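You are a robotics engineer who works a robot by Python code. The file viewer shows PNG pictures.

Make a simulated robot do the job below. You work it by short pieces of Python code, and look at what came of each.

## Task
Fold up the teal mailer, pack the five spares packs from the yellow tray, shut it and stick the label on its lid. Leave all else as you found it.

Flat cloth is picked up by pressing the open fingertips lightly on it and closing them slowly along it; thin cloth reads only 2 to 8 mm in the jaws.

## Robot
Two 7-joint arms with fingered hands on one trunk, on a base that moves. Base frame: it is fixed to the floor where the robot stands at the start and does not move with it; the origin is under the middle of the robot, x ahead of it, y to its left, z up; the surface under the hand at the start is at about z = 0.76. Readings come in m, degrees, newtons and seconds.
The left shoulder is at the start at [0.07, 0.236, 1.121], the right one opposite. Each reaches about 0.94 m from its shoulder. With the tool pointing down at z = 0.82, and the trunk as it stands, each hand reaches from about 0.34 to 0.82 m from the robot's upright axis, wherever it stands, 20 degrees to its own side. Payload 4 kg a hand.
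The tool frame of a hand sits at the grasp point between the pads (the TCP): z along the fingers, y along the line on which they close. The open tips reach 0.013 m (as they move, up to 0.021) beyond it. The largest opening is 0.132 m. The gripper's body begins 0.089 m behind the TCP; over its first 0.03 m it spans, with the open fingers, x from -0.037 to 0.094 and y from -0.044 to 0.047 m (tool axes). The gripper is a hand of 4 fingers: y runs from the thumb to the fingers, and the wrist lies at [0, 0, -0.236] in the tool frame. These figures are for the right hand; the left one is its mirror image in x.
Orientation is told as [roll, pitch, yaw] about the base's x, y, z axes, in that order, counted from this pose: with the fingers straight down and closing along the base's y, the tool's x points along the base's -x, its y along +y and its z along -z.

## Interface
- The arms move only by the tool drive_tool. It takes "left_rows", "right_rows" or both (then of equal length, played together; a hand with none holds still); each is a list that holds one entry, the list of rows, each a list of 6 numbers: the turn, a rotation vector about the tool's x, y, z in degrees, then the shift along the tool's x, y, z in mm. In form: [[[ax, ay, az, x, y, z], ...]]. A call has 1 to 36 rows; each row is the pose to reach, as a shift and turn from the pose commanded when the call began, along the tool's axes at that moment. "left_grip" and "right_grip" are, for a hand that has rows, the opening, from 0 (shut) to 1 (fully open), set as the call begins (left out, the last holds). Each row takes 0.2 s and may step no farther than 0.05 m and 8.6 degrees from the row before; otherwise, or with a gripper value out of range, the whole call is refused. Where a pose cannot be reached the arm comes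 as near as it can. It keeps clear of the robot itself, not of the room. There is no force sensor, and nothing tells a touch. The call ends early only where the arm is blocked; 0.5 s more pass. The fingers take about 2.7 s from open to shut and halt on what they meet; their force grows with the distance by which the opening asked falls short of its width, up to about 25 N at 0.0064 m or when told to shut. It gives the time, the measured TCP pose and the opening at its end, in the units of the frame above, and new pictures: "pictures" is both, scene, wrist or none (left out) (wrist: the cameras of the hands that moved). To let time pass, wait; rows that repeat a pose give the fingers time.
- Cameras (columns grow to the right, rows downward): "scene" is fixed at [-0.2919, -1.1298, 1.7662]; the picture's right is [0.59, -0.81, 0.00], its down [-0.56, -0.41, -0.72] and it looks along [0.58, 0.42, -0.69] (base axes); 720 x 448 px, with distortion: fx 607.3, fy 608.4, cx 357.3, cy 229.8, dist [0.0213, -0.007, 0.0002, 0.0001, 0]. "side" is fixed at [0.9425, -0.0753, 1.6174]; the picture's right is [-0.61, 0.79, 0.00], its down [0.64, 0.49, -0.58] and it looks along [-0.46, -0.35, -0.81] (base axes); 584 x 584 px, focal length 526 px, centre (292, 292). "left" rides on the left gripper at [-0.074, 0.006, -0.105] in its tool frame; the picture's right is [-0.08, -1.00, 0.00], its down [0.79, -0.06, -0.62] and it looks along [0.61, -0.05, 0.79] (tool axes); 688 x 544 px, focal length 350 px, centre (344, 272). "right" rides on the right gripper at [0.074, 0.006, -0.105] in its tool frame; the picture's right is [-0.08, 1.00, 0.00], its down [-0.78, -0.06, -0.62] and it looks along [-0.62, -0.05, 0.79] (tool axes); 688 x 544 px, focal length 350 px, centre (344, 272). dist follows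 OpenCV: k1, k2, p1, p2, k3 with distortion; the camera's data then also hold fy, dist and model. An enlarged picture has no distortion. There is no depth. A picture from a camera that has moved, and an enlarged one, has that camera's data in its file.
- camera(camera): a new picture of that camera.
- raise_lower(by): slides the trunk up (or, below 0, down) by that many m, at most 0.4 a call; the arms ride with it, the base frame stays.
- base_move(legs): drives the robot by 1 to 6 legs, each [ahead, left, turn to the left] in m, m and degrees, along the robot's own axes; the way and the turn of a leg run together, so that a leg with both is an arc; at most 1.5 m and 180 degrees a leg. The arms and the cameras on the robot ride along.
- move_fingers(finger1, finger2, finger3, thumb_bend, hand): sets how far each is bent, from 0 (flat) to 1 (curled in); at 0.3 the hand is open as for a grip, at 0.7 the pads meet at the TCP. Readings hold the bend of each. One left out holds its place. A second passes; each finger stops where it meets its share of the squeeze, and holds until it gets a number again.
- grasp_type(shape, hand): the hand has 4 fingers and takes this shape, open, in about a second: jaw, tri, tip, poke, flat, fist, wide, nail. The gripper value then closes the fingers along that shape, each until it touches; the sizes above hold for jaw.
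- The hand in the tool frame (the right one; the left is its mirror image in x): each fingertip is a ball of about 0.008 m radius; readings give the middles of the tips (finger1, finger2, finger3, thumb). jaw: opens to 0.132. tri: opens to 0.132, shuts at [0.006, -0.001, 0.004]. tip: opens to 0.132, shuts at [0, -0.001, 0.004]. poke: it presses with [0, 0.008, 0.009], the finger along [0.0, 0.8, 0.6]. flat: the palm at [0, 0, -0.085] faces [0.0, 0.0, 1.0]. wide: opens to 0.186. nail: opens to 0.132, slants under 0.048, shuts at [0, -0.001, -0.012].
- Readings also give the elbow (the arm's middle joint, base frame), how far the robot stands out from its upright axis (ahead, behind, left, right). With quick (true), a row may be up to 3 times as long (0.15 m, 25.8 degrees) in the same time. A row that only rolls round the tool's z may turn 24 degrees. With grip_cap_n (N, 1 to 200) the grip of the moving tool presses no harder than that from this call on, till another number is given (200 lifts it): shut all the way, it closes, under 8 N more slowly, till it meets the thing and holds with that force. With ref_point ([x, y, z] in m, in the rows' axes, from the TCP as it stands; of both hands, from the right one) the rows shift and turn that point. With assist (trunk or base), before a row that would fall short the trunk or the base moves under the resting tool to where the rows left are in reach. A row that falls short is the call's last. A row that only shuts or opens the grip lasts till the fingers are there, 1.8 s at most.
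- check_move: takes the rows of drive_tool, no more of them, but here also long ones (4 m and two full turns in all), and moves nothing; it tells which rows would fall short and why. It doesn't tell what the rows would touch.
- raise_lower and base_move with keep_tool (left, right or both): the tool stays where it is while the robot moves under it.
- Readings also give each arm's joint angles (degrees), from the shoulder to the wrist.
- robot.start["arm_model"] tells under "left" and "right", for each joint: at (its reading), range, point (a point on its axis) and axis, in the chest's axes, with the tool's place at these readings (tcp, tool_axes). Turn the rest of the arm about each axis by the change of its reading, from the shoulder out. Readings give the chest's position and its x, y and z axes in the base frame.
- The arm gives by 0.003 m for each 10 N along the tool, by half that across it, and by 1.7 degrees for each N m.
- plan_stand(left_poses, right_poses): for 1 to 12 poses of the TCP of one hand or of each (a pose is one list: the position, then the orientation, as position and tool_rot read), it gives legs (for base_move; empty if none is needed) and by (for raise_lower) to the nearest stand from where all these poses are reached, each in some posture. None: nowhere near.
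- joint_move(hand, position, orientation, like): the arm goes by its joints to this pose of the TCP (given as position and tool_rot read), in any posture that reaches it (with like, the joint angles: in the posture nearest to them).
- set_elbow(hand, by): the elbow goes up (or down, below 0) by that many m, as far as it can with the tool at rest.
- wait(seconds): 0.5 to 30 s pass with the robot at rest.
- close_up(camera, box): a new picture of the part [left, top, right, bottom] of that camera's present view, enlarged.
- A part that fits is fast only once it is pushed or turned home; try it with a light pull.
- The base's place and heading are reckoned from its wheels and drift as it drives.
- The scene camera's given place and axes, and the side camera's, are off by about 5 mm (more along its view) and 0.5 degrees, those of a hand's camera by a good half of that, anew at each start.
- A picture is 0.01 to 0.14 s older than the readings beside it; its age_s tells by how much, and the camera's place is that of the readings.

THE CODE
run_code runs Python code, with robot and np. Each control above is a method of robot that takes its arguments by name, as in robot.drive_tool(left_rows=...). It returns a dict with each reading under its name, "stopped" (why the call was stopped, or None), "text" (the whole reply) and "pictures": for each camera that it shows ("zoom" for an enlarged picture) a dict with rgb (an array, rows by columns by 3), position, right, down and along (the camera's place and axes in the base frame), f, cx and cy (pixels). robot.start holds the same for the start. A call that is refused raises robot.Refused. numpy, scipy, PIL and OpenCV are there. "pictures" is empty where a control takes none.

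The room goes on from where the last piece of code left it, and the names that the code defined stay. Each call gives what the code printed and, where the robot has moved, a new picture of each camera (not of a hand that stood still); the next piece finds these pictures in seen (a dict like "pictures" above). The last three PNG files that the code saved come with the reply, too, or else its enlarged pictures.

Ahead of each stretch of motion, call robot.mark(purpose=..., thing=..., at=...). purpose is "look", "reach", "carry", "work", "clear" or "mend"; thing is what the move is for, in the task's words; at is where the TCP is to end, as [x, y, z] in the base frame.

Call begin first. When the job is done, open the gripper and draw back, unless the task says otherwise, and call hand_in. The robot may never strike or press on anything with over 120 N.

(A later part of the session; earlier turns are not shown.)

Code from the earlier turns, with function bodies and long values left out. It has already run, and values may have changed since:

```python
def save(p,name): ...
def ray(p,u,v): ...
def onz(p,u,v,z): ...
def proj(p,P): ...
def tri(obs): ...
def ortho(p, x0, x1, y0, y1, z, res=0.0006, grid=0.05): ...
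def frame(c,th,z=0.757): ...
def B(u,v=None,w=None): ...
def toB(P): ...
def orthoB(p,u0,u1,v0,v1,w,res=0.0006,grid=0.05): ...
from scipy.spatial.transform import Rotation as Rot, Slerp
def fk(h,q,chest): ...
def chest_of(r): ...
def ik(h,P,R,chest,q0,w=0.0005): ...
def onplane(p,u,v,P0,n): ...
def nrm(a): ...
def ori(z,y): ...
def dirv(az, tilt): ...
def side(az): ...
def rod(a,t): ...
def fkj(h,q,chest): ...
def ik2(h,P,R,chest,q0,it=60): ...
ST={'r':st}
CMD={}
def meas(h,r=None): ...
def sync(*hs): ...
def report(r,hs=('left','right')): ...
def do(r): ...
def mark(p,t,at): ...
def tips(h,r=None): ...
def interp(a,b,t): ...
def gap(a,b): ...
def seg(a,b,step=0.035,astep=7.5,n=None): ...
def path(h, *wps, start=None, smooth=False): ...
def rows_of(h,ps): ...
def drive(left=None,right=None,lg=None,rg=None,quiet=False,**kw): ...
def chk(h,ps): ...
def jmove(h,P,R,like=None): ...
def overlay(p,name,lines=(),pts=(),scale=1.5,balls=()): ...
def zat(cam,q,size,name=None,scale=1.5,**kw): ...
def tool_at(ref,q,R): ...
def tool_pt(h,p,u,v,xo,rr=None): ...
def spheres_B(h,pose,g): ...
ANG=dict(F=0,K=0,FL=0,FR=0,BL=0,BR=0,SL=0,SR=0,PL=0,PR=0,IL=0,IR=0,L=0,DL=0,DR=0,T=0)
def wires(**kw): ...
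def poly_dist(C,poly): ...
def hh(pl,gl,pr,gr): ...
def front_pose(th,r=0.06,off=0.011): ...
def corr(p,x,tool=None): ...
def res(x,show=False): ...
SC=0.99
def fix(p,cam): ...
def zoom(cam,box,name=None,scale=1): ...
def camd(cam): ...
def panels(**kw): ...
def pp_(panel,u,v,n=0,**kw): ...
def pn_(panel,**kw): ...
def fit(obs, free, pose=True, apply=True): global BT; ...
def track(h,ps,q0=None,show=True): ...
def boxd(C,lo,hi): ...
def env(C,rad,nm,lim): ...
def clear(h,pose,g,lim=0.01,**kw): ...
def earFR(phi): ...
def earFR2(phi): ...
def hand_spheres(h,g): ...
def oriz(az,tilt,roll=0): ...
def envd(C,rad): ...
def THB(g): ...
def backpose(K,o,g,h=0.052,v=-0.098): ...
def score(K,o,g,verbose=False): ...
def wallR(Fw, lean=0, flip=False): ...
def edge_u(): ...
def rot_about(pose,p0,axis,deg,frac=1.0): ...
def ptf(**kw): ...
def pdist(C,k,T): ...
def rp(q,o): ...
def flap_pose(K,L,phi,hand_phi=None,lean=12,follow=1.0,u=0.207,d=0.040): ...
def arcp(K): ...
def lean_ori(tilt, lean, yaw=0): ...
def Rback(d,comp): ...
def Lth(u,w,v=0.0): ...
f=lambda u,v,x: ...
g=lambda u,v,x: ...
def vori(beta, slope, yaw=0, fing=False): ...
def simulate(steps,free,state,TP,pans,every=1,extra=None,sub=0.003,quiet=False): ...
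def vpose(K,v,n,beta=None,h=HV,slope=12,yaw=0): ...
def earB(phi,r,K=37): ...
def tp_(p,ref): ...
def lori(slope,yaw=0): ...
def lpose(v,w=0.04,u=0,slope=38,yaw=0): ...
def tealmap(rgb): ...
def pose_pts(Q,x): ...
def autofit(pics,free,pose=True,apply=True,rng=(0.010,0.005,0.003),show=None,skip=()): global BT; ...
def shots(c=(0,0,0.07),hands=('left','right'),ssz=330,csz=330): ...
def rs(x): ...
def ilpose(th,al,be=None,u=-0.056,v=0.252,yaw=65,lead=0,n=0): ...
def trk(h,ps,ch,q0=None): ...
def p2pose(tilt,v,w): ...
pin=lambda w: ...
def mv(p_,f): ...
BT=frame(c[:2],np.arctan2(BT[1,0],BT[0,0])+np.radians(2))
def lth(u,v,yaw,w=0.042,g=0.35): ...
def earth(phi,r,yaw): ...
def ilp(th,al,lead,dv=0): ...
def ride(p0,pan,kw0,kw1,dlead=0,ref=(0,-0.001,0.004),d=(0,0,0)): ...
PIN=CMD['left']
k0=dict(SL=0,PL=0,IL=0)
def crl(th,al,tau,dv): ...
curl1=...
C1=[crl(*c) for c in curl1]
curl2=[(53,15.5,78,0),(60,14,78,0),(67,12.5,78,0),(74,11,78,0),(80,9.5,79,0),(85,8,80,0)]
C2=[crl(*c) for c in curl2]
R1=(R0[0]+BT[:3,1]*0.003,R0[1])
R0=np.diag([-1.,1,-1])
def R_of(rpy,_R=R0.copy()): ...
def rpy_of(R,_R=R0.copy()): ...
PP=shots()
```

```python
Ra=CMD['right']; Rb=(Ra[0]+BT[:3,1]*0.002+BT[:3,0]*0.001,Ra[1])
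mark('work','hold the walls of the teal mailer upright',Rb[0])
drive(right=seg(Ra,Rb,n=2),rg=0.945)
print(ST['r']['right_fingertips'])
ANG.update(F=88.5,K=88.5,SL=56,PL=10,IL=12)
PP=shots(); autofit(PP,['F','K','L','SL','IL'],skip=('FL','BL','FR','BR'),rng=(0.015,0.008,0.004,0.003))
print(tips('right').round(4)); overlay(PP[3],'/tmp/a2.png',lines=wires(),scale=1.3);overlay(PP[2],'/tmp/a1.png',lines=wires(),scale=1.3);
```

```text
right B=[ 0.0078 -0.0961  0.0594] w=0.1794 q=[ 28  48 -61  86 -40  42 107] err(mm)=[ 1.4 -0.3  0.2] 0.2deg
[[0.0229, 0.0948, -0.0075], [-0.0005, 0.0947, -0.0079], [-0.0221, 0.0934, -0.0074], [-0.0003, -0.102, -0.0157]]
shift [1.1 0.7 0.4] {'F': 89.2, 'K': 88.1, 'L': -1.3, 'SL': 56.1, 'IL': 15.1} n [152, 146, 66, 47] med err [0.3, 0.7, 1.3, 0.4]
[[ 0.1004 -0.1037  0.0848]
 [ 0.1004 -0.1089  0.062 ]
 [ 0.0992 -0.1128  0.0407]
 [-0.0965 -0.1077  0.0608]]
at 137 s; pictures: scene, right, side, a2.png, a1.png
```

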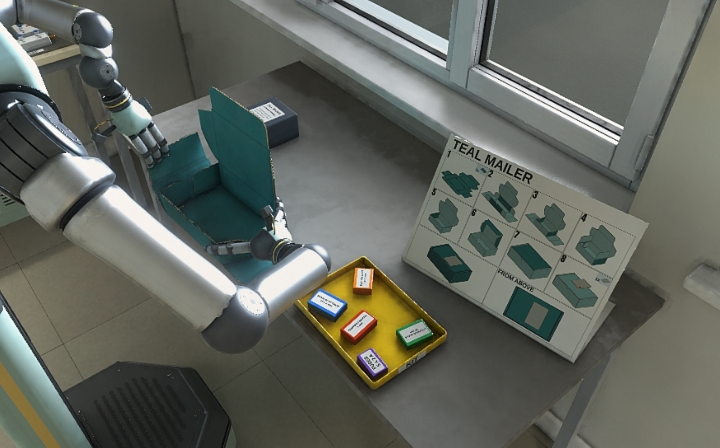

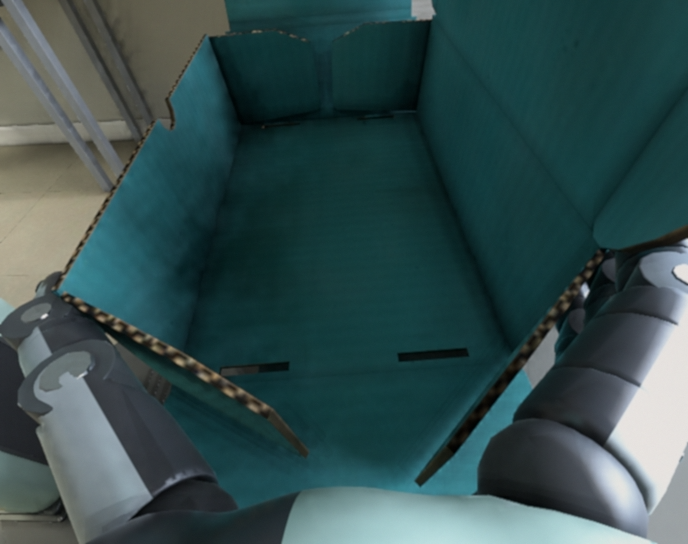

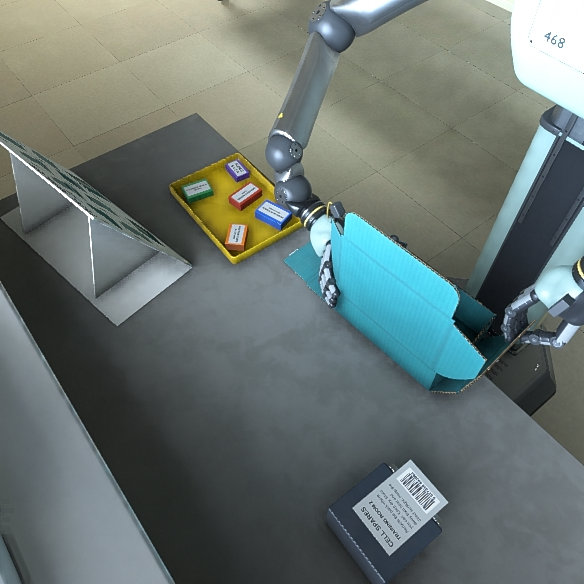

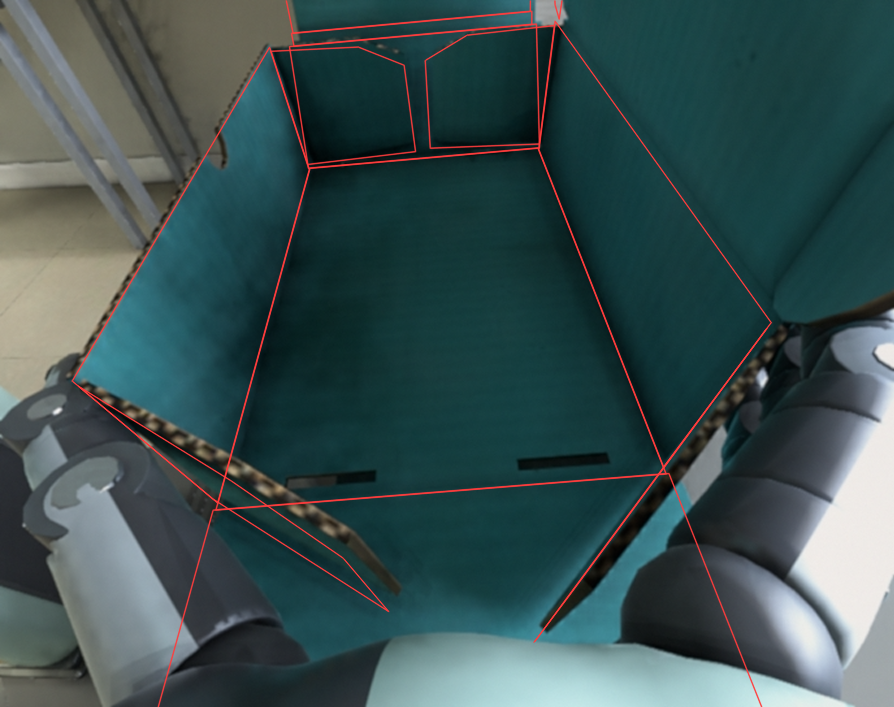

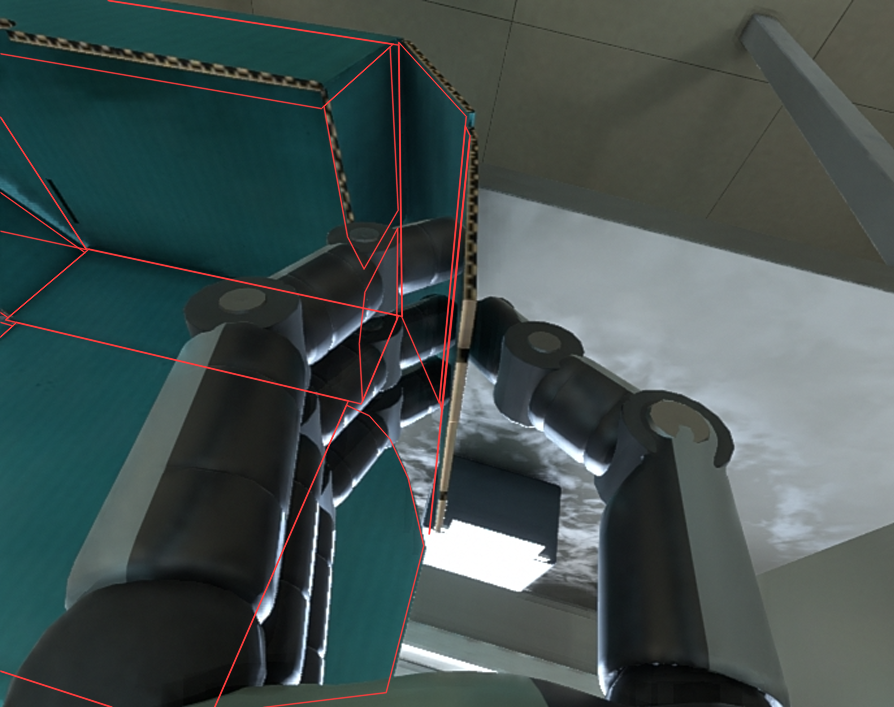

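```python
ANG['F']=86.5
G2=0.25; DF=0.008+0.066*G2; DT=0.010+0.066*G2; print(DF+DT)
def fork(vt,wt,tau,sg=1,u=-0.004,g=None):
    # thumb tip at (sg*vt,wt); tool tilted by tau from straight down toward the box's middle
    t=np.radians(tau); R=ori([0,-sg*np.sin(t),-np.cos(t)],[0,-sg*np.cos(t),np.sin(t)])
    return (tool_at((0,-(0.010+0.066*(G2 if g is None else g)),0.004),(u,sg*vt,wt),R),R)
F2=[(0.255,0.066,66),(0.23,0.064,66),(0.205,0.066,65),(0.182,0.069,64),(0.162,0.072,62),(0.146,0.073,58),(0.136,0.072,52),(0.130,0.069,45),(0.128,0.065,37),(0.128,0.060,30),(0.128,0.055,23),(0.128,0.049,17),(0.128,0.043,12),(0.128,0.038,9)]
ps=[fork(*f) for f in F2]
st2=dict(ANG); st2.update(SL=48,PL=1,IL=1,FL=89,BL=89)
ex=lambda T:np.array([max(0,0.1200-(T['SL'][0]@np.array([0,0.196*SC,0])+T['SL'][1])[1])])
lg_=simulate([{'left':(p_,G2)} for p_ in ps],['SL','PL','IL'],st2,{'SL':64,'PL':2,'IL':2},['SL','PL','IL','F','K','L','DL','floor'],extra=ex)
for p_ in ps: print(tp_(p_,(0,DF,0.005)).round(3),end=' ')
o=track('left',path('left',C2[-1],ps[0])+ps); print([x[0].round().astype(int).tolist() for x in o[::3]])
```

```text
0.051000000000000004
0 SL=48 PL=1 IL=1 [0. 0. 0.]  
1 SL=51 PL=3 IL=3 [0. 0. 0.]  
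2 SL=59 PL=6 IL=6 [0. 0. 0.]  
3 SL=69 PL=10 IL=8 [ 0.  -1.7  0.1] IL<l:f1.3.00 1.7 
4 SL=78 PL=13 IL=11 [ 0.  -2.5 -0.5] IL<l:f1.3.00 2.6 
5 SL=87 PL=15 IL=13 [ 0.  -2.9 -1.4] IL<l:f1.3.00 3.2 
6 SL=91 PL=24 IL=19 [ 0.  -3.8 -3.6] IL<l:f1.3.00 5.2 
7 SL=90 PL=41 IL=23 [ 0.  -2.7 -5.6] IL<l:f1.3.00 6.2 
8 SL=91 PL=51 IL=32 [ 0.  -4.4 -6.9] SL<l:th.3.00 3.6, IL<l:f2.3.00 6.9 
9 SL=90 PL=60 IL=42 [ 0.  -3.3 -7.3] SL<l:th.3.00 4.9, IL<l:f3.3.00 7.5 
10 SL=90 PL=66 IL=51 [ 0.  -2.8 -6.5] SL<l:th.3.00 6.2, IL<l:f1.3.00 7.3 
11 SL=90 PL=71 IL=60 [ 0.  -3.9 -5. ] SL<l:th.3.00 8.2, IL<l:f1.3.00 6.6 
12 SL=89 PL=74 IL=66 [ 0.  -5.1 -3.8] SL<l:th.3.00 9.5, IL<l:f1.3.00 5.9 
13 SL=88 PL=75 IL=69 [ 0.  -6.1 -3. ] SL<l:th.3.00 10.4, IL<l:f1.3.00 5.4 
[-0.004  0.233  0.112] [-0.004  0.208  0.11 ] [-0.004  0.183  0.112] [-0.004  0.159  0.114] [-0.004  0.137  0.117] [-0.004  0.118  0.116] [-0.004  0.104  0.112] [-0.004  0.093  0.104] [-0.004  0.087  0.095] [-0.004  0.083  0.085] [-0.004  0.081  0.074] [-0.004  0.079  0.063] [-0.004  0.078  0.053] [-0.004  0.077  0.045] left max err 0.0 min margin 2 end q [ 68.  41. -93. 115. -72. -21.  74.] elbow [-0.05  0.43  0.4 ]
[[70, 54, -86, 142, -80, -29, 89], [67, 70, -88, 138, -55, -19, 63], [53, 83, -87, 122, -32, 13, 37], [44, 79, -86, 98, -23, 48, 28], [41, 76, -82, 103, -23, 40, 31], [42, 72, -78, 112, -28, 23, 36], [50, 63, -77, 119, -48, -3, 48], [61, 49, -84, 118, -67, -18, 66]]
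at 137 s; pictures: none, as the robot has not moved
```

```python
G2=0.18
C2=[crl(*c) for c in [(61,13.5,78,0),(68,12,78,0),(75,10.5,78,0),(81,9,79,0),(86,8,80,0)]]
mark('work','raise the left side wall of the teal mailer',C2[-1][0])
drive(left=C2)
ANG.update(SL=86,PL=8,IL=8)
PP=shots(); autofit(PP,['F','K','L','SL','IL'],skip=('FL','BL','FR','BR'),rng=(0.015,0.008,0.004,0.003))
print(tips('right').round(4)); overlay(PP[3],'/tmp/a2.png',lines=wires(),scale=1.3);
```

```text
left B=[-0.0429  0.1144  0.1413] w=0.0021 q=[ 79  45 -93 142 -81 -26  99] err(mm)=[ 0.1  0.9 -0.6] 0.5deg
shift [ 1.4  1.3 -0.4] {'F': 87.4, 'K': 89.9, 'L': -2.1, 'SL': 86.2, 'IL': 7.3} n [141, 184, 113, 43] med err [0.6, 0.9, 1.0, 0.4]
[[ 0.0947 -0.1042  0.0843]
 [ 0.0951 -0.109   0.062 ]
 [ 0.0938 -0.1121  0.0389]
 [-0.0967 -0.109   0.0605]]
at 139 s; pictures: scene, left, side, a2.png
```

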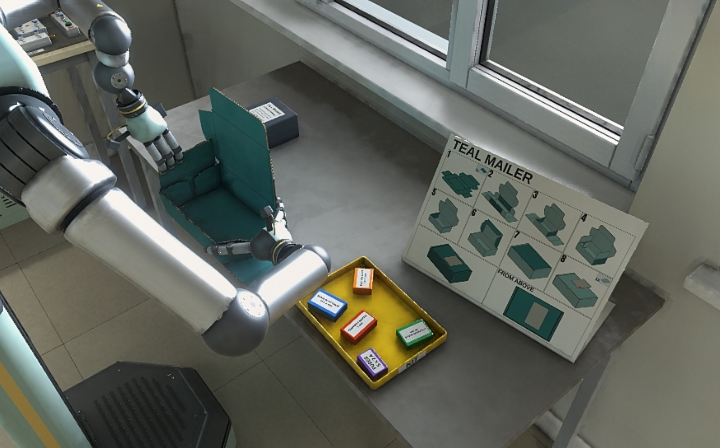

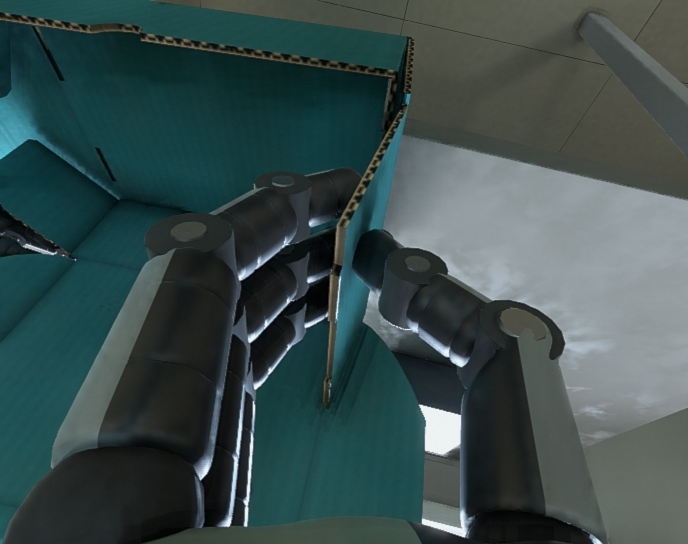

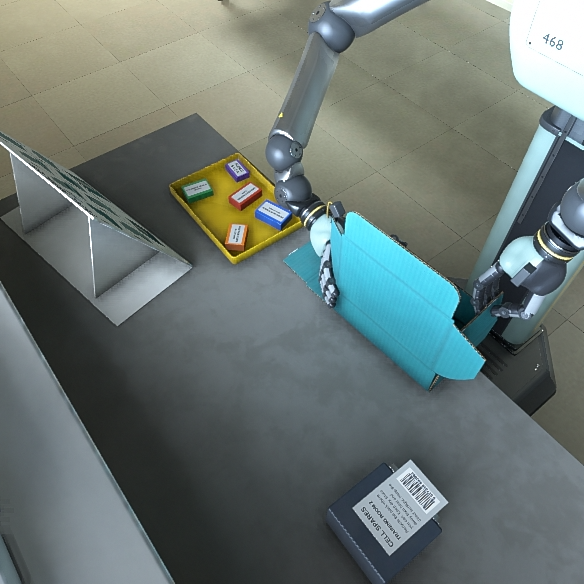

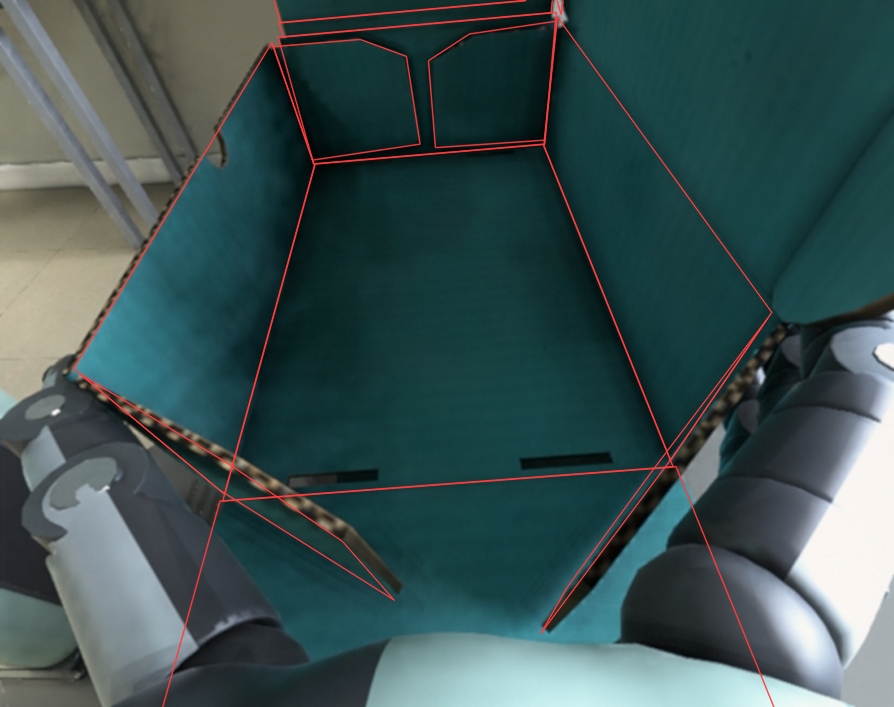

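```python
PIN2=CMD['left']; k1=dict(SL=86,PL=8,IL=8)
def crl2(th,al,tau,out=0):
    ps_=np.radians(th+2*al); return ride(PIN2,'IL',k1,dict(SL=th,PL=al,IL=al),(tau-80)-(th+2*al-102),d=(0,out*np.cos(ps_),out*np.sin(ps_)))
Lr=[crl2(*c) for c in [(82,6.5,77),(75,5,71),(67,3.5,64),(59,2,57),(52,1,51,0.004),(49,1,47,0.018),(48,1,43,0.034)]]
for p_ in Lr: print(toB(p_[0]).round(3),end=' ')
mark('clear','left side flap of the teal mailer',Lr[-1][0])
drive(left=Lr,lg=G2)
ANG.update(SL=49,PL=1,IL=1)
PP=shots(); autofit(PP,['F','K','L','SL','IL'],skip=('FL','BL','FR','BR'),rng=(0.02,0.01,0.004,0.003))
print(tips('left').round(4)); print(tips('right').round(4)); overlay(PP[2],'/tmp/a2.png',lines=wires(),scale=1.3);
```

```text
[-0.045  0.124  0.143] [-0.045  0.144  0.141] [-0.045  0.166  0.136] [-0.045  0.186  0.127] [-0.045  0.204  0.12 ] [-0.045  0.219  0.126] [-0.045  0.232  0.137] left B=[-0.047   0.2309  0.1374] w=0.0241 q=[ 57  96 -95 129 -23  14  35] err(mm)=[-1.8 -0.8  0.6] 0.3deg
shift [-1.   0.1  0.3] {'F': 86.5, 'K': 89.4, 'L': -2.1, 'SL': 38.6, 'IL': 8.4} n [168, 165, 93, 46] med err [0.5, 0.7, 0.7, 0.3]
[[-0.0664  0.2102  0.1453]
 [-0.0438  0.214   0.1485]
 [-0.021   0.2175  0.152 ]
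 [-0.0435  0.2438  0.1197]]
[[ 0.0957 -0.1032  0.0864]
 [ 0.0961 -0.1079  0.0641]
 [ 0.0948 -0.111   0.041 ]
 [-0.0974 -0.1078  0.0622]]
at 141 s; pictures: scene, left, side, a2.png
```

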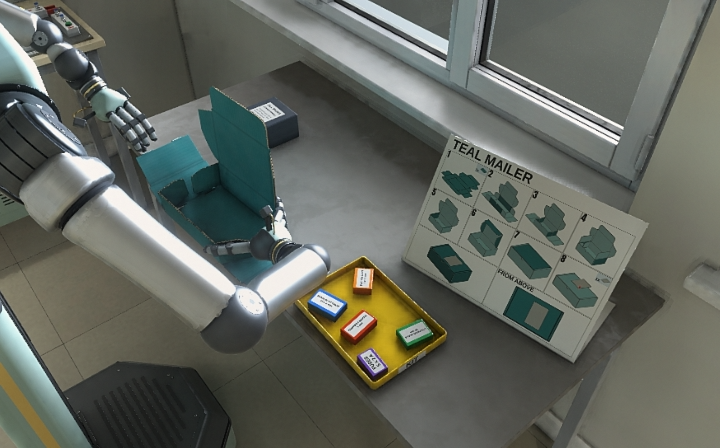

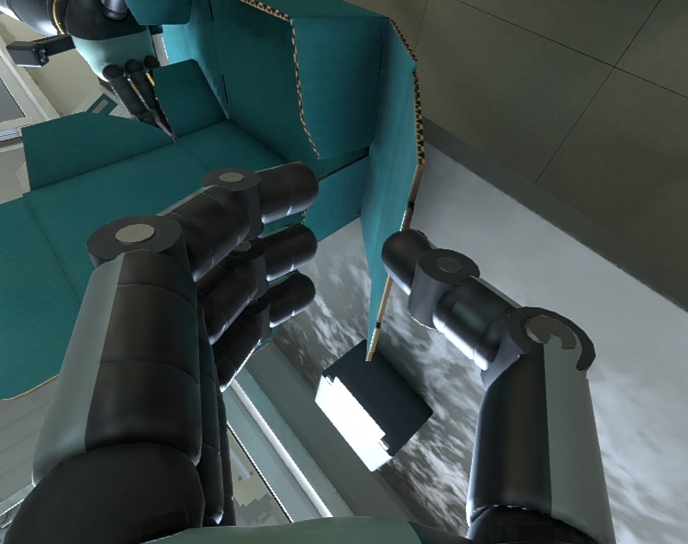

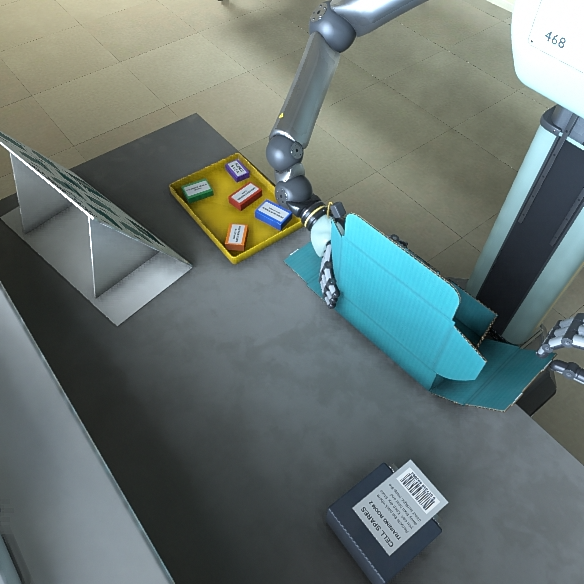

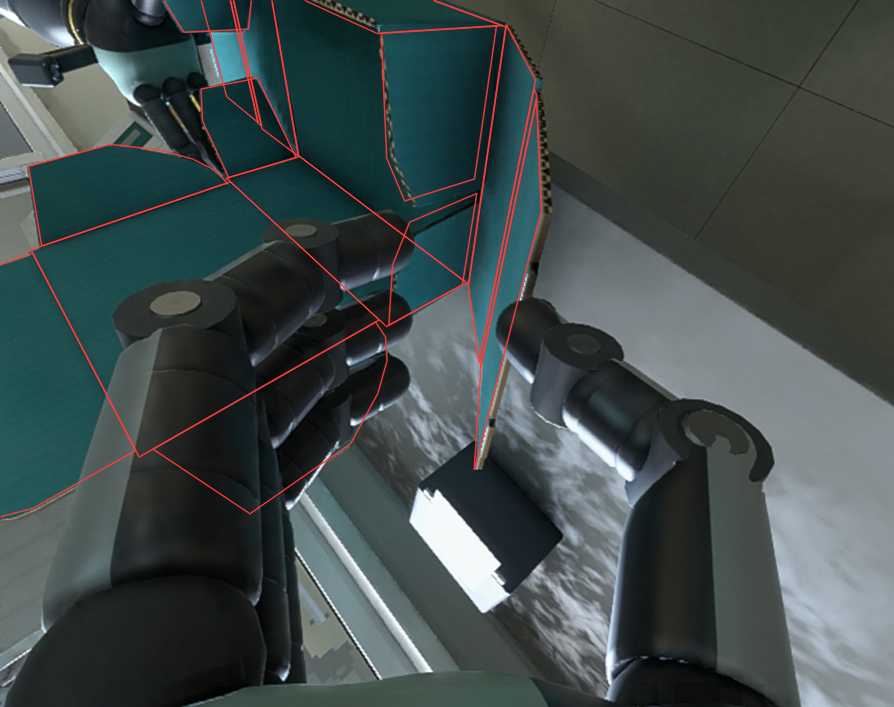

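```python
DF=0.008+0.066*G2; DT=0.010+0.066*G2; DD=DF+DT; UF=0.004
def forkf(vf,wf,tau,sg=1,u=None):
    t=np.radians(tau); return fork(vf+DD*np.cos(t),wf-DD*np.sin(t),tau,sg,UF if u is None else u)
def forkm(th,al,r,tmax=66,vt=0.1283,sg=1):
    q=pp_('IL',0,0.203+r/SC,-0.009,SL=th,PL=al,IL=al); tau=min(tmax,np.degrees(np.arccos(np.clip((vt-q[1])/DD,-1,1))))
    return q[1],q[2],tau
FM=[forkm(*a) for a in [(39,4,0.056),(48,6,0.053),(58,8,0.050),(68,10,0.046),(78,12,0.042),(87,14,0.038),(90,21,0.034),(90,28,0.031),(90,35,0.029),(90,42,0.028),(90,49,0.028),(90,56,0.029),(90,62,0.031),(90,68,0.035),(90,73,0.040),(90,76,0.044)]]
print(np.round(FM,3))
ps=[forkf(*f) for f in FM]
app=[forkf(0.240,0.138,54,u=-0.028),forkf(0.252,0.118,60,u=-0.008),forkf(0.246,0.099,66,u=UF)]
st2=dict(ANG); st2.update(PL=4,IL=4)
lg_=simulate([{'left':(p_,G2)} for p_ in app+ps],['SL','PL','IL'],st2,{'SL':52,'PL':6,'IL':6},['SL','PL','IL','F','K','L','DL','floor'],extra=ex)
print([tuple(np.round(gap(a,b),3).tolist()) for a,b in zip([CMD['left']]+app+ps,app+ps)])
print([clear('left',p_,G2,0.01) for p_ in app])
```

```text
[[ 0.227  0.091 66.   ]
 [ 0.208  0.107 66.   ]
 [ 0.185  0.119 66.   ]
 [ 0.16   0.126 66.   ]
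 [ 0.136  0.127 66.   ]
 [ 0.115  0.124 66.   ]
 [ 0.102  0.117 50.504]
 [ 0.096  0.11  40.115]
 [ 0.092  0.103 30.007]
 [ 0.089  0.096 18.69 ]
 [ 0.086  0.088  0.   ]
 [ 0.084  0.08   0.   ]
 [ 0.083  0.072  0.   ]
 [ 0.083  0.062  0.   ]
 [ 0.084  0.053  0.   ]
 [ 0.085  0.046  0.   ]]
0 SL=39 PL=4 IL=4 [0. 0. 0.]  
1 SL=39 PL=4 IL=4 [0. 0. 0.]  
2 SL=39 PL=4 IL=4 [0. 0. 0.]  
3 SL=39 PL=5 IL=5 [0. 0. 0.]  
4 SL=47 PL=8 IL=8 [0. 0. 0.]  
5 SL=55 PL=12 IL=11 [0. 0. 0.]  
6 SL=64 PL=16 IL=15 [ 0.  -1.9 -0.2] IL<l:f1.3.00 1.9 
7 SL=72 PL=21 IL=19 [ 0.  -2.5 -1. ] IL<l:f1.3.00 2.7 
8 SL=87 PL=16 IL=14 [-0.  -3.1 -1.2] PL<l:th.3.00 1.1, IL<l:f1.3.00 2.3 
9 SL=90 PL=23 IL=20 [ 0.  -2.8 -2.6] IL<l:f3.3.00 3.9 
10 SL=90 PL=32 IL=24 [ 0.  -3.  -4.4] IL<l:f1.3.00 5.4 
11 SL=91 PL=43 IL=26 [ 0.  -2.3 -6. ] IL<l:f1.3.00 6.4 
12 SL=90 PL=51 IL=32 [ 0.  -1.8 -7.6] SL<l:th.3.00 0.5, PL<l:th.3.00 0.5, IL<l:f1.3.00 7.2 
13 SL=85 PL=62 IL=40 [ 0.  -1.1 -8.5] PL<l:th.3.00 2.1, IL<l:f1.3.00 6.7 
14 SL=92 PL=65 IL=46 [ 0.  -7.7 -9.9] SL<l:th.3.00 5.6, PL<l:th.3.00 5.6, IL<l:f1.3.00 8.6 
15 SL=91 PL=70 IL=54 [ 0.  -8.  -7.2] SL<l:th.3.00 12.0, PL<l:th.2.75 0.9, IL<l:f1.3.00 8.5 
16 SL=92 PL=74 IL=62 [  0.  -10.5  -5.7] SL<l:th.3.00 16.5, IL<l:f2.3.00 7.9 
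17 SL=91 PL=77 IL=69 [ 0.  -9.9 -4.1] SL<l:th.3.00 15.9, IL<l:f2.3.00 7.1 
18 SL=90 PL=79 IL=73 [ 0.  -6.2 -3. ] SL<l:th.3.00 12.0, IL<l:f1.3.00 6.5 
[(0.03, 13.037), (0.031, 6.0), (0.025, 6.0), (0.02, 0.0), (0.025, 0.0), (0.027, 0.0), (0.025, 0.0), (0.024, 0.0), (0.021, 0.0), (0.01, 15.496), (0.005, 10.388), (0.005, 10.109), (0.004, 11.317), (0.003, 18.69), (0.008, 0.0), (0.008, 0.0), (0.01, 0.0), (0.01, 0.0), (0.007, 0.0)]
['', '', 'IL:f1.3.00 8']
at 141 s; pictures: none, as the robot has not moved
```

```python
G2=0.25; DF=0.008+0.066*G2; DT=0.010+0.066*G2; DD=DF+DT
app=[forkf(0.232,0.146,52,u=-0.032),forkf(0.251,0.128,57,u=-0.016),forkf(0.252,0.106,62,u=-0.002),forkf(0.243,0.093,66)]
ps1=[forkf(*f) for f in [(0.227,0.092,66),(0.207,0.105,66),(0.185,0.114,66),(0.162,0.119,65),(0.140,0.119,63),(0.120,0.116,59)]]
ps2=[fork(*f,u=UF) for f in [(0.137,0.070,52),(0.131,0.067,45),(0.1285,0.064,37),(0.1285,0.060,30)]]
ps3=[fork(*f,u=UF) for f in [(0.1285,0.055,23),(0.1285,0.049,17),(0.1285,0.043,12),(0.1285,0.037,9),(0.1285,0.032,8)]]
al=app+ps1+ps2+ps3
lg_=simulate([{'left':(p_,G2)} for p_ in al],['SL','PL','IL'],st2,{'SL':52,'PL':6,'IL':6},['SL','PL','IL','F','K','L','DL','floor'],extra=ex)
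print([tuple(np.round(gap(a,b),3).tolist()) for a,b in zip([CMD['left']]+al,al)])
print([clear('left',p_,G2,0.01) for p_ in app]); chk('left',al)
```

```text
0 SL=39 PL=4 IL=4 [0. 0. 0.]  
1 SL=39 PL=4 IL=4 [0. 0. 0.]  
2 SL=39 PL=4 IL=4 [0. 0. 0.]  
3 SL=39 PL=4 IL=4 [0. 0. 0.]  
4 SL=40 PL=5 IL=5 [0. 0. 0.]  
5 SL=47 PL=8 IL=8 [0. 0. 0.]  
6 SL=55 PL=12 IL=11 [0. 0. 0.]  
7 SL=64 PL=15 IL=14 [ 0.  -2.  -0.1] IL<l:f1.3.00 2.0 
8 SL=73 PL=19 IL=16 [ 0.  -2.7 -0.9] IL<l:f3.3.00 2.9 
9 SL=85 PL=19 IL=16 [ 0.  -2.9 -1.6] IL<l:f2.3.00 3.3 
10 SL=91 PL=24 IL=20 [ 0.  -3.7 -3.7] IL<l:f1.3.00 5.2 
11 SL=90 PL=41 IL=25 [ 0.  -2.6 -6.1] IL<l:f1.3.00 6.6 
12 SL=90 PL=52 IL=33 [ 0.  -3.1 -7.2] SL<l:th.3.00 2.5, IL<l:f1.3.00 7.2 
13 SL=90 PL=60 IL=42 [ 0.  -2.  -7.4] SL<l:th.3.00 3.6, IL<l:f2.3.00 7.5 
14 SL=90 PL=66 IL=52 [ 0.  -2.7 -6.4] SL<l:th.3.00 6.1, IL<l:f2.3.00 7.3 
15 SL=89 PL=71 IL=60 [ 0.  -3.8 -4.9] SL<l:th.3.00 8.0, IL<l:f1.3.00 6.6 
16 SL=88 PL=74 IL=66 [ 0.  -4.9 -3.6] SL<l:th.3.00 9.3, IL<l:f1.3.00 5.9 
17 SL=87 PL=76 IL=70 [ 0.  -6.2 -2.7] SL<l:th.3.00 10.4, IL<l:f1.3.00 5.3 
18 SL=87 PL=77 IL=72 [ 0.  -7.3 -2.1] SL<l:th.3.00 11.4, IL<l:f2.3.00 4.9 
[(0.023, 12.086), (0.031, 5.0), (0.027, 5.0), (0.018, 4.0), (0.016, 0.0), (0.024, 0.0), (0.024, 0.0), (0.023, 1.0), (0.021, 2.0), (0.019, 4.0), (0.013, 7.0), (0.01, 7.0), (0.008, 8.0), (0.007, 7.0), (0.008, 7.0), (0.009, 6.0), (0.008, 5.0), (0.007, 3.0), (0.005, 1.0)]
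['', '', '', 'IL:f1.2.75 9']
every row is in reach
left fingertips at the last pose, as now bent (base frame): [[0.374, -0.144, 0.795], [0.397, -0.148, 0.795], [0.42, -0.152, 0.795], [0.404, -0.107, 0.791]]
at 141 s; pictures: scene, side
```

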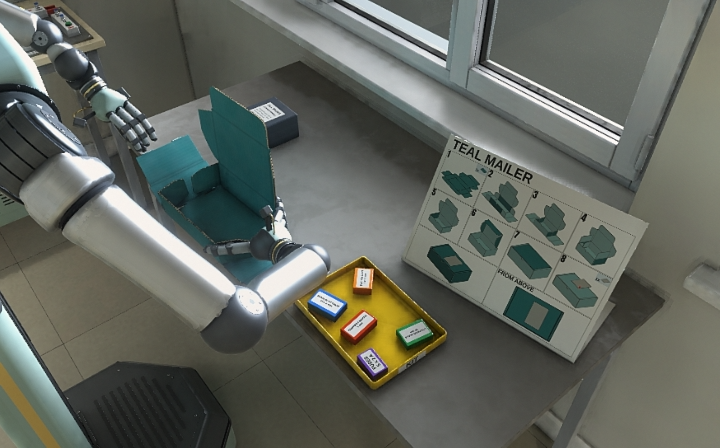

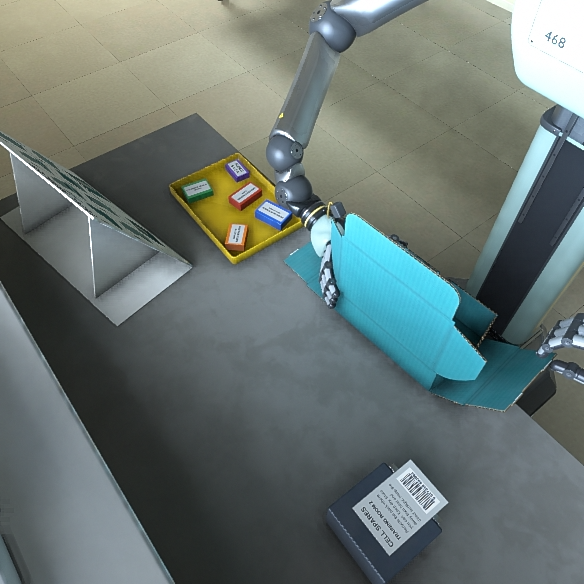

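```python
al=seg(CMD['left'],app[0],n=2)+app[1:]+ps1+ps2[:3]
mark('work','roll the left inner wall of the teal mailer over the ears',al[-1][0])
drive(left=al,lg=G2)
ANG.update(SL=90,PL=48,IL=38)
PP=shots(); autofit(PP,['F','K','L','SL','IL'],skip=('FL','BL','FR','BR'),rng=(0.015,0.008,0.004,0.003))
print(tips('left').round(4)); print(tips('right').round(4)); overlay(PP[2],'/tmp/a1.png',lines=wires(),scale=1.3)
z=zat('right',(0,0.08,0.06),330,'/tmp/a2.png',1.4)
```

```text
left B=[0.0046 0.1091 0.0834] w=0.0339 q=[ 64  64 -94 119 -40   0  50] err(mm)=[ 0.6 -0.7  0.3] 0.2deg
shift [ 0.4  0.7 -0.4] {'F': 88.0, 'K': 88.0, 'L': -0.6, 'SL': 92.4, 'IL': 38.1} n [187, 129, 53, 85] med err [0.7, 0.7, 1.0, 2.4]
[[-0.0195  0.0863  0.0939]
 [ 0.0035  0.0866  0.0943]
 [ 0.0261  0.0856  0.0949]
 [ 0.0036  0.1281  0.0657]]
[[ 0.0952 -0.105   0.0835]
 [ 0.0945 -0.1096  0.0612]
 [ 0.0932 -0.1127  0.0381]
 [-0.0991 -0.1107  0.0587]]
at 145 s; pictures: scene, left, side, a1.png, a2.png
```

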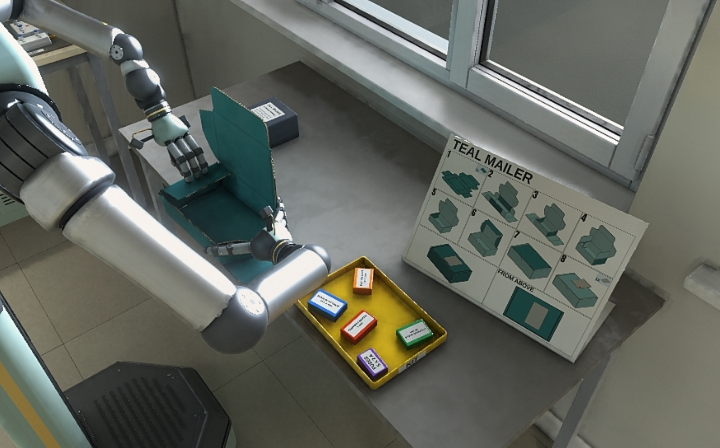

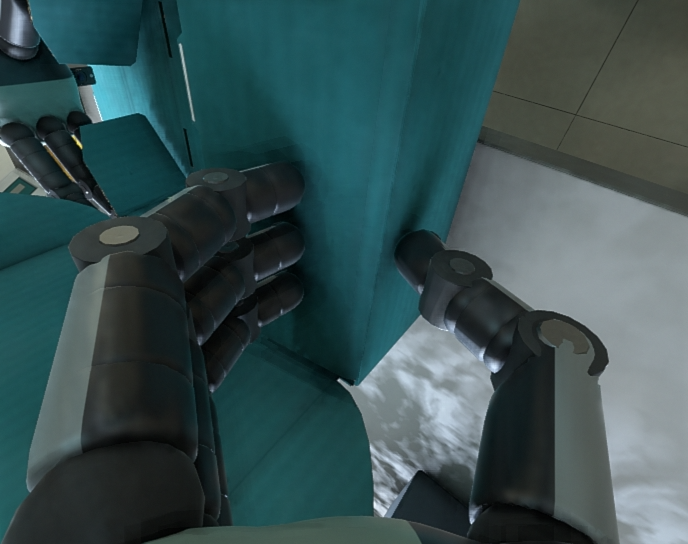

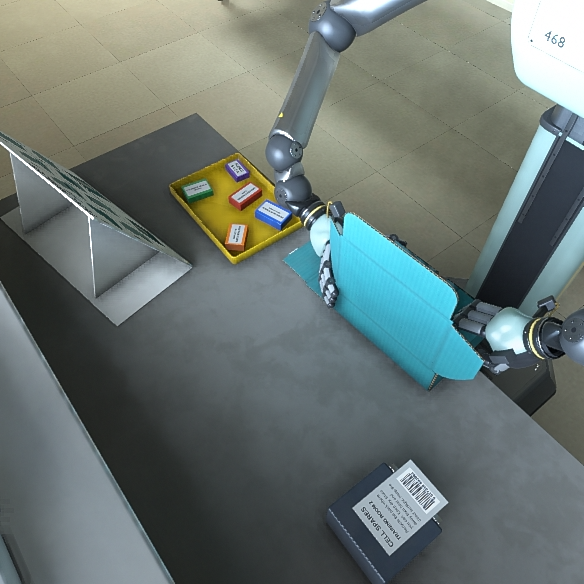

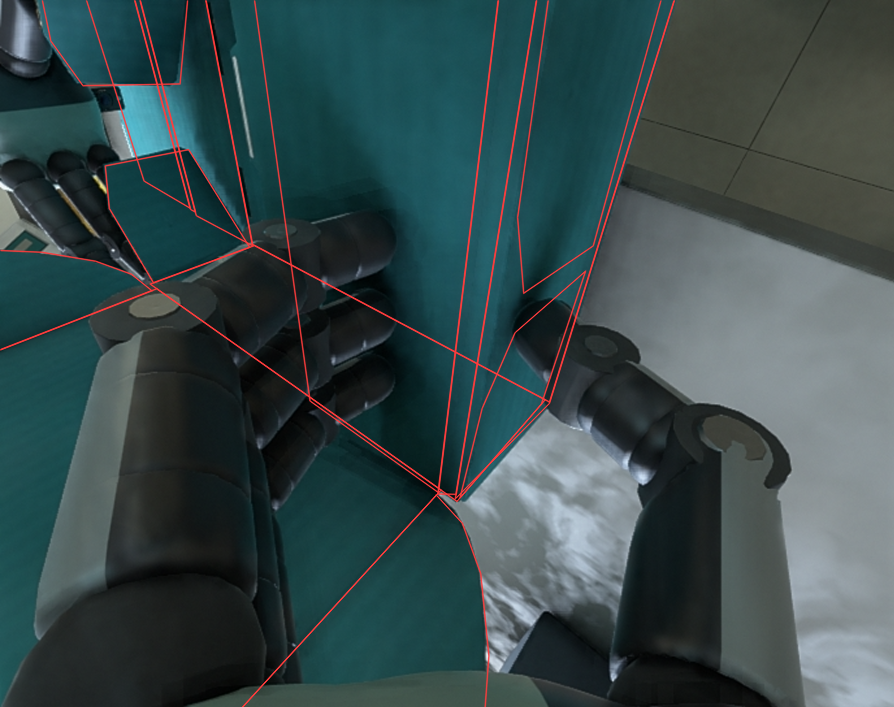

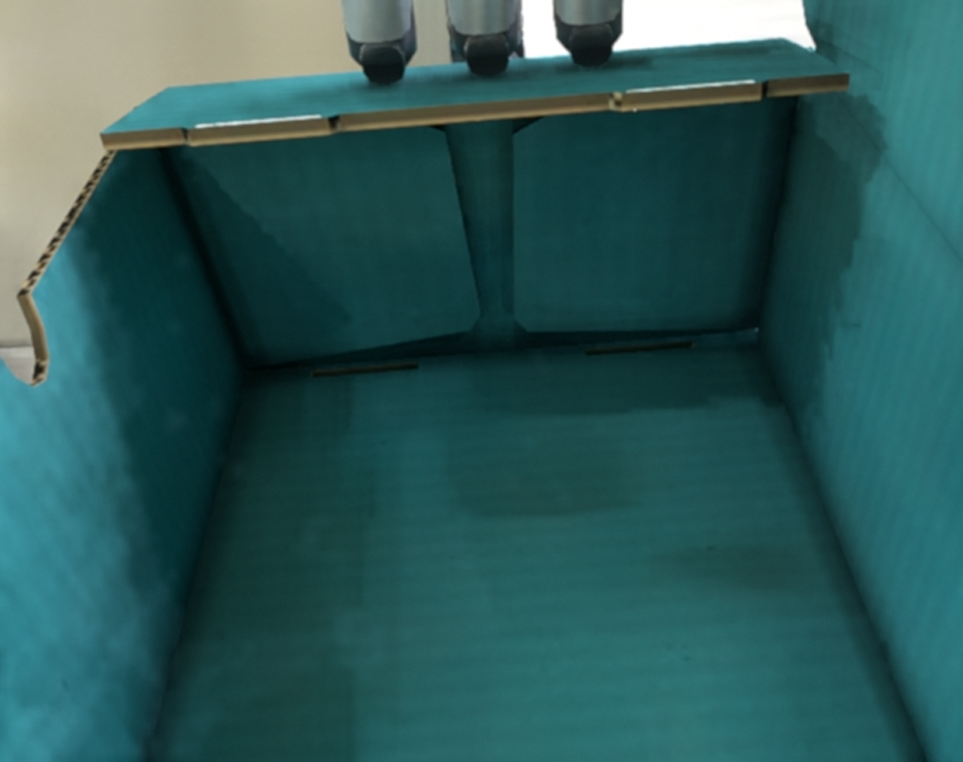

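```python
al=[fork(*f,u=UF) for f in [(0.1285,0.060,30),(0.1285,0.055,23),(0.128,0.049,17),(0.1275,0.043,12),(0.127,0.037,9),(0.127,0.032,8)]]
mark('work','roll the left inner wall of the teal mailer down over the ears',al[-1][0])
drive(left=al)
ANG.update(SL=90,PL=77,IL=72)
PP=shots(); autofit(PP,['F','K','L'],skip=('FL','BL','FR','BR','IL','PL'))
print(tips('left').round(4)); print(tips('right').round(4)); overlay(PP[2],'/tmp/a1.png',lines=wires(),scale=1.3)
z=zat('right',(0,0.08,0.05),300,'/tmp/a2.png',1.4)
```

```text
left B=[0.0047 0.1021 0.042 ] w=0.0337 q=[  73   40 -100  114  -68  -18   74] err(mm)=[0.7 0.7 2.4] 0.2deg
shift [-0.3 -0.8 -0.1] {'F': 89.2, 'K': 88.0, 'L': -1.0} n [151, 123, 18, 51] med err [0.7, 0.7, 1.0, 1.0]
[[-0.0183  0.0785  0.0404]
 [ 0.0047  0.0785  0.0408]
 [ 0.0275  0.0781  0.0398]
 [ 0.0044  0.1294  0.0341]]
[[ 0.0959 -0.1037  0.0833]
 [ 0.0951 -0.1083  0.061 ]
 [ 0.0938 -0.1114  0.0379]
 [-0.0984 -0.1098  0.0588]]
at 146 s; pictures: scene, left, side, a1.png, a2.png
```

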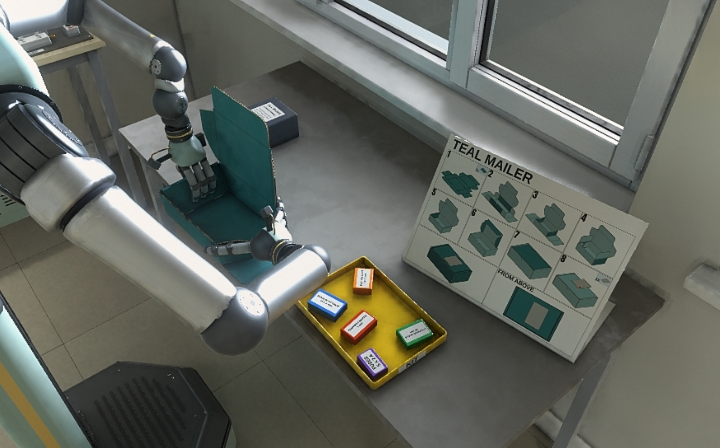

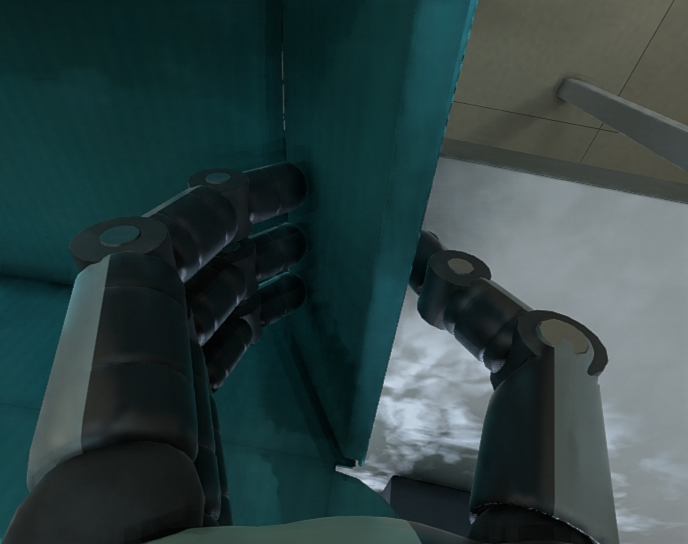

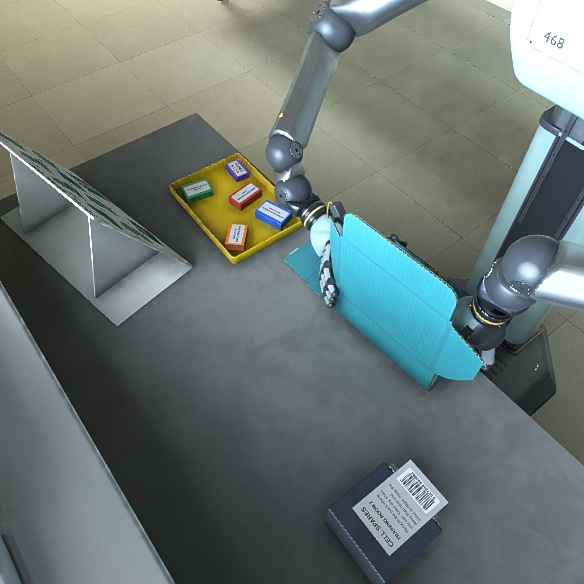

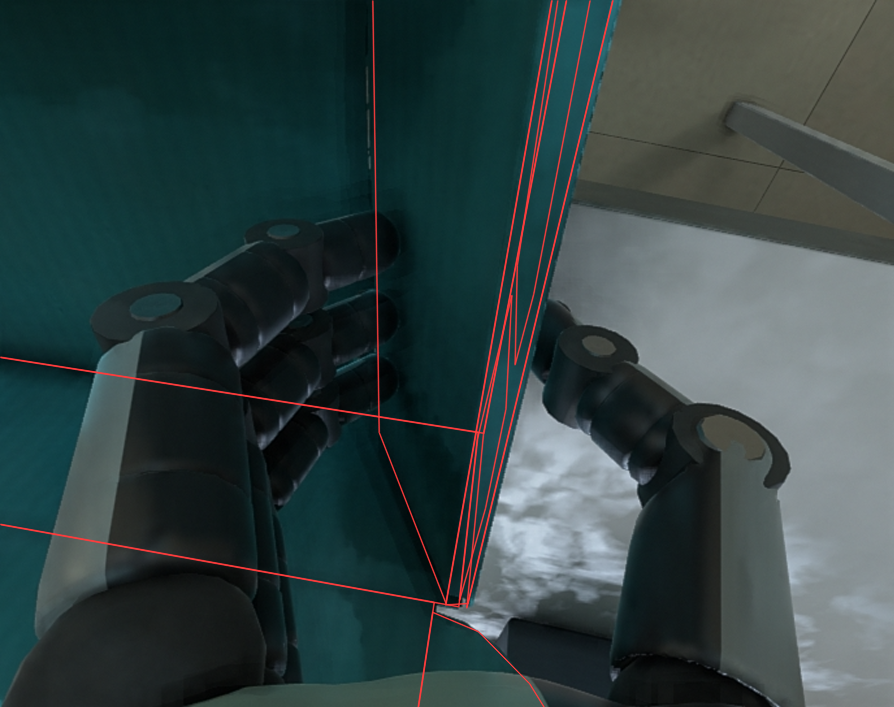

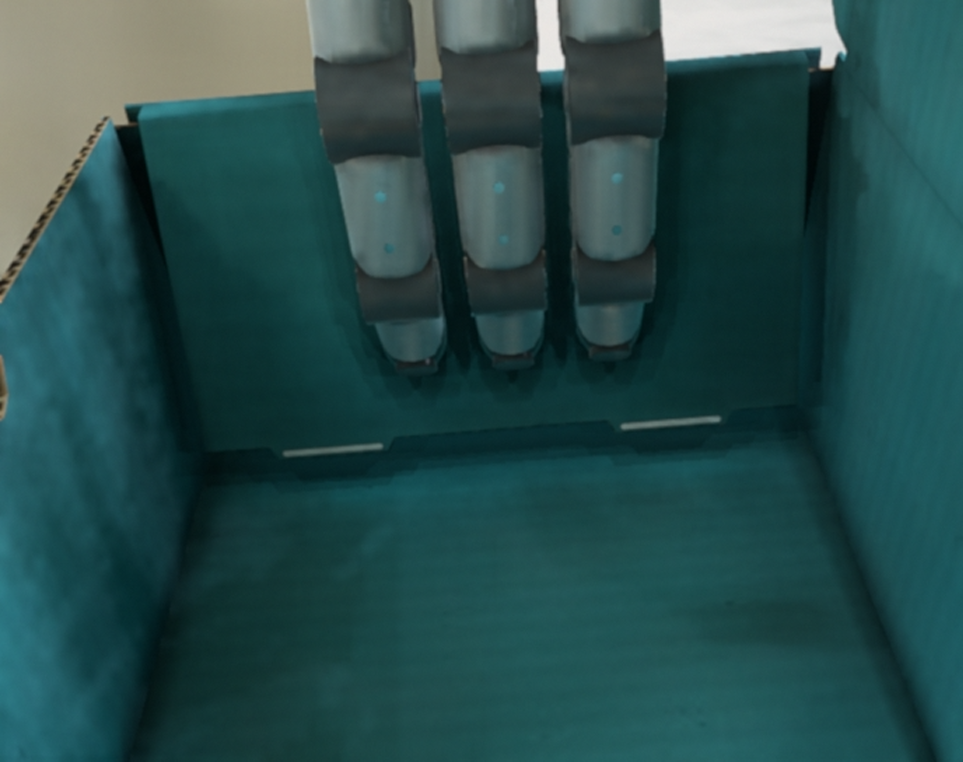

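```python
Lc=fork(0.1285,0.030,2,u=UF,g=0.052)
print(toB(CMD['left'][0]),toB(Lc[0]))
mark('work','press the left inner wall of the teal mailer until its tabs click',Lc[0])
drive(left=seg(CMD['left'],Lc,n=6),lg=0.0)
print(ST['r']['left_bend'],ST['r']['left_fingertips'])
ANG.update(SL=90,PL=90,IL=89)
PP=shots(); autofit(PP,['F','K','L'],skip=('FL','BL','FR','BR','IL','PL'))
print(tips('left').round(4)); print(tips('right').round(4))
z=zat('right',(0,0.1,0.04),240,'/tmp/a2.png',1.4)
```

```text
[0.0041 0.1022 0.0396] [0.004  0.1152 0.0345]
left B=[0.0059 0.1125 0.0377] w=0.0253 q=[  74   36 -101  112  -73  -19   78] err(mm)=[ 1.9 -2.7  3.2] 0.6deg
[0.65, 0.65, 0.66, 0.63] [[-0.0237, 0.0174, 0.0031], [0.0001, 0.0164, 0.0038], [0.0229, 0.0165, 0.0028], [-0.0003, -0.0186, 0.0013]]
shift [-0.   3.  -0.3] {'F': 87.6, 'K': 87.5, 'L': -0.6} n [151, 120, 16, 55] med err [0.7, 0.7, 0.5, 0.4]
[[-0.0184  0.092   0.0354]
 [ 0.0054  0.0929  0.0346]
 [ 0.0282  0.0929  0.0356]
 [ 0.0051  0.128   0.0356]]
[[ 0.0972 -0.1068  0.0853]
 [ 0.0964 -0.1113  0.0636]
 [ 0.096  -0.1143  0.0402]
 [-0.0962 -0.1137  0.0614]]
at 148 s; pictures: scene, left, side, a2.png
```

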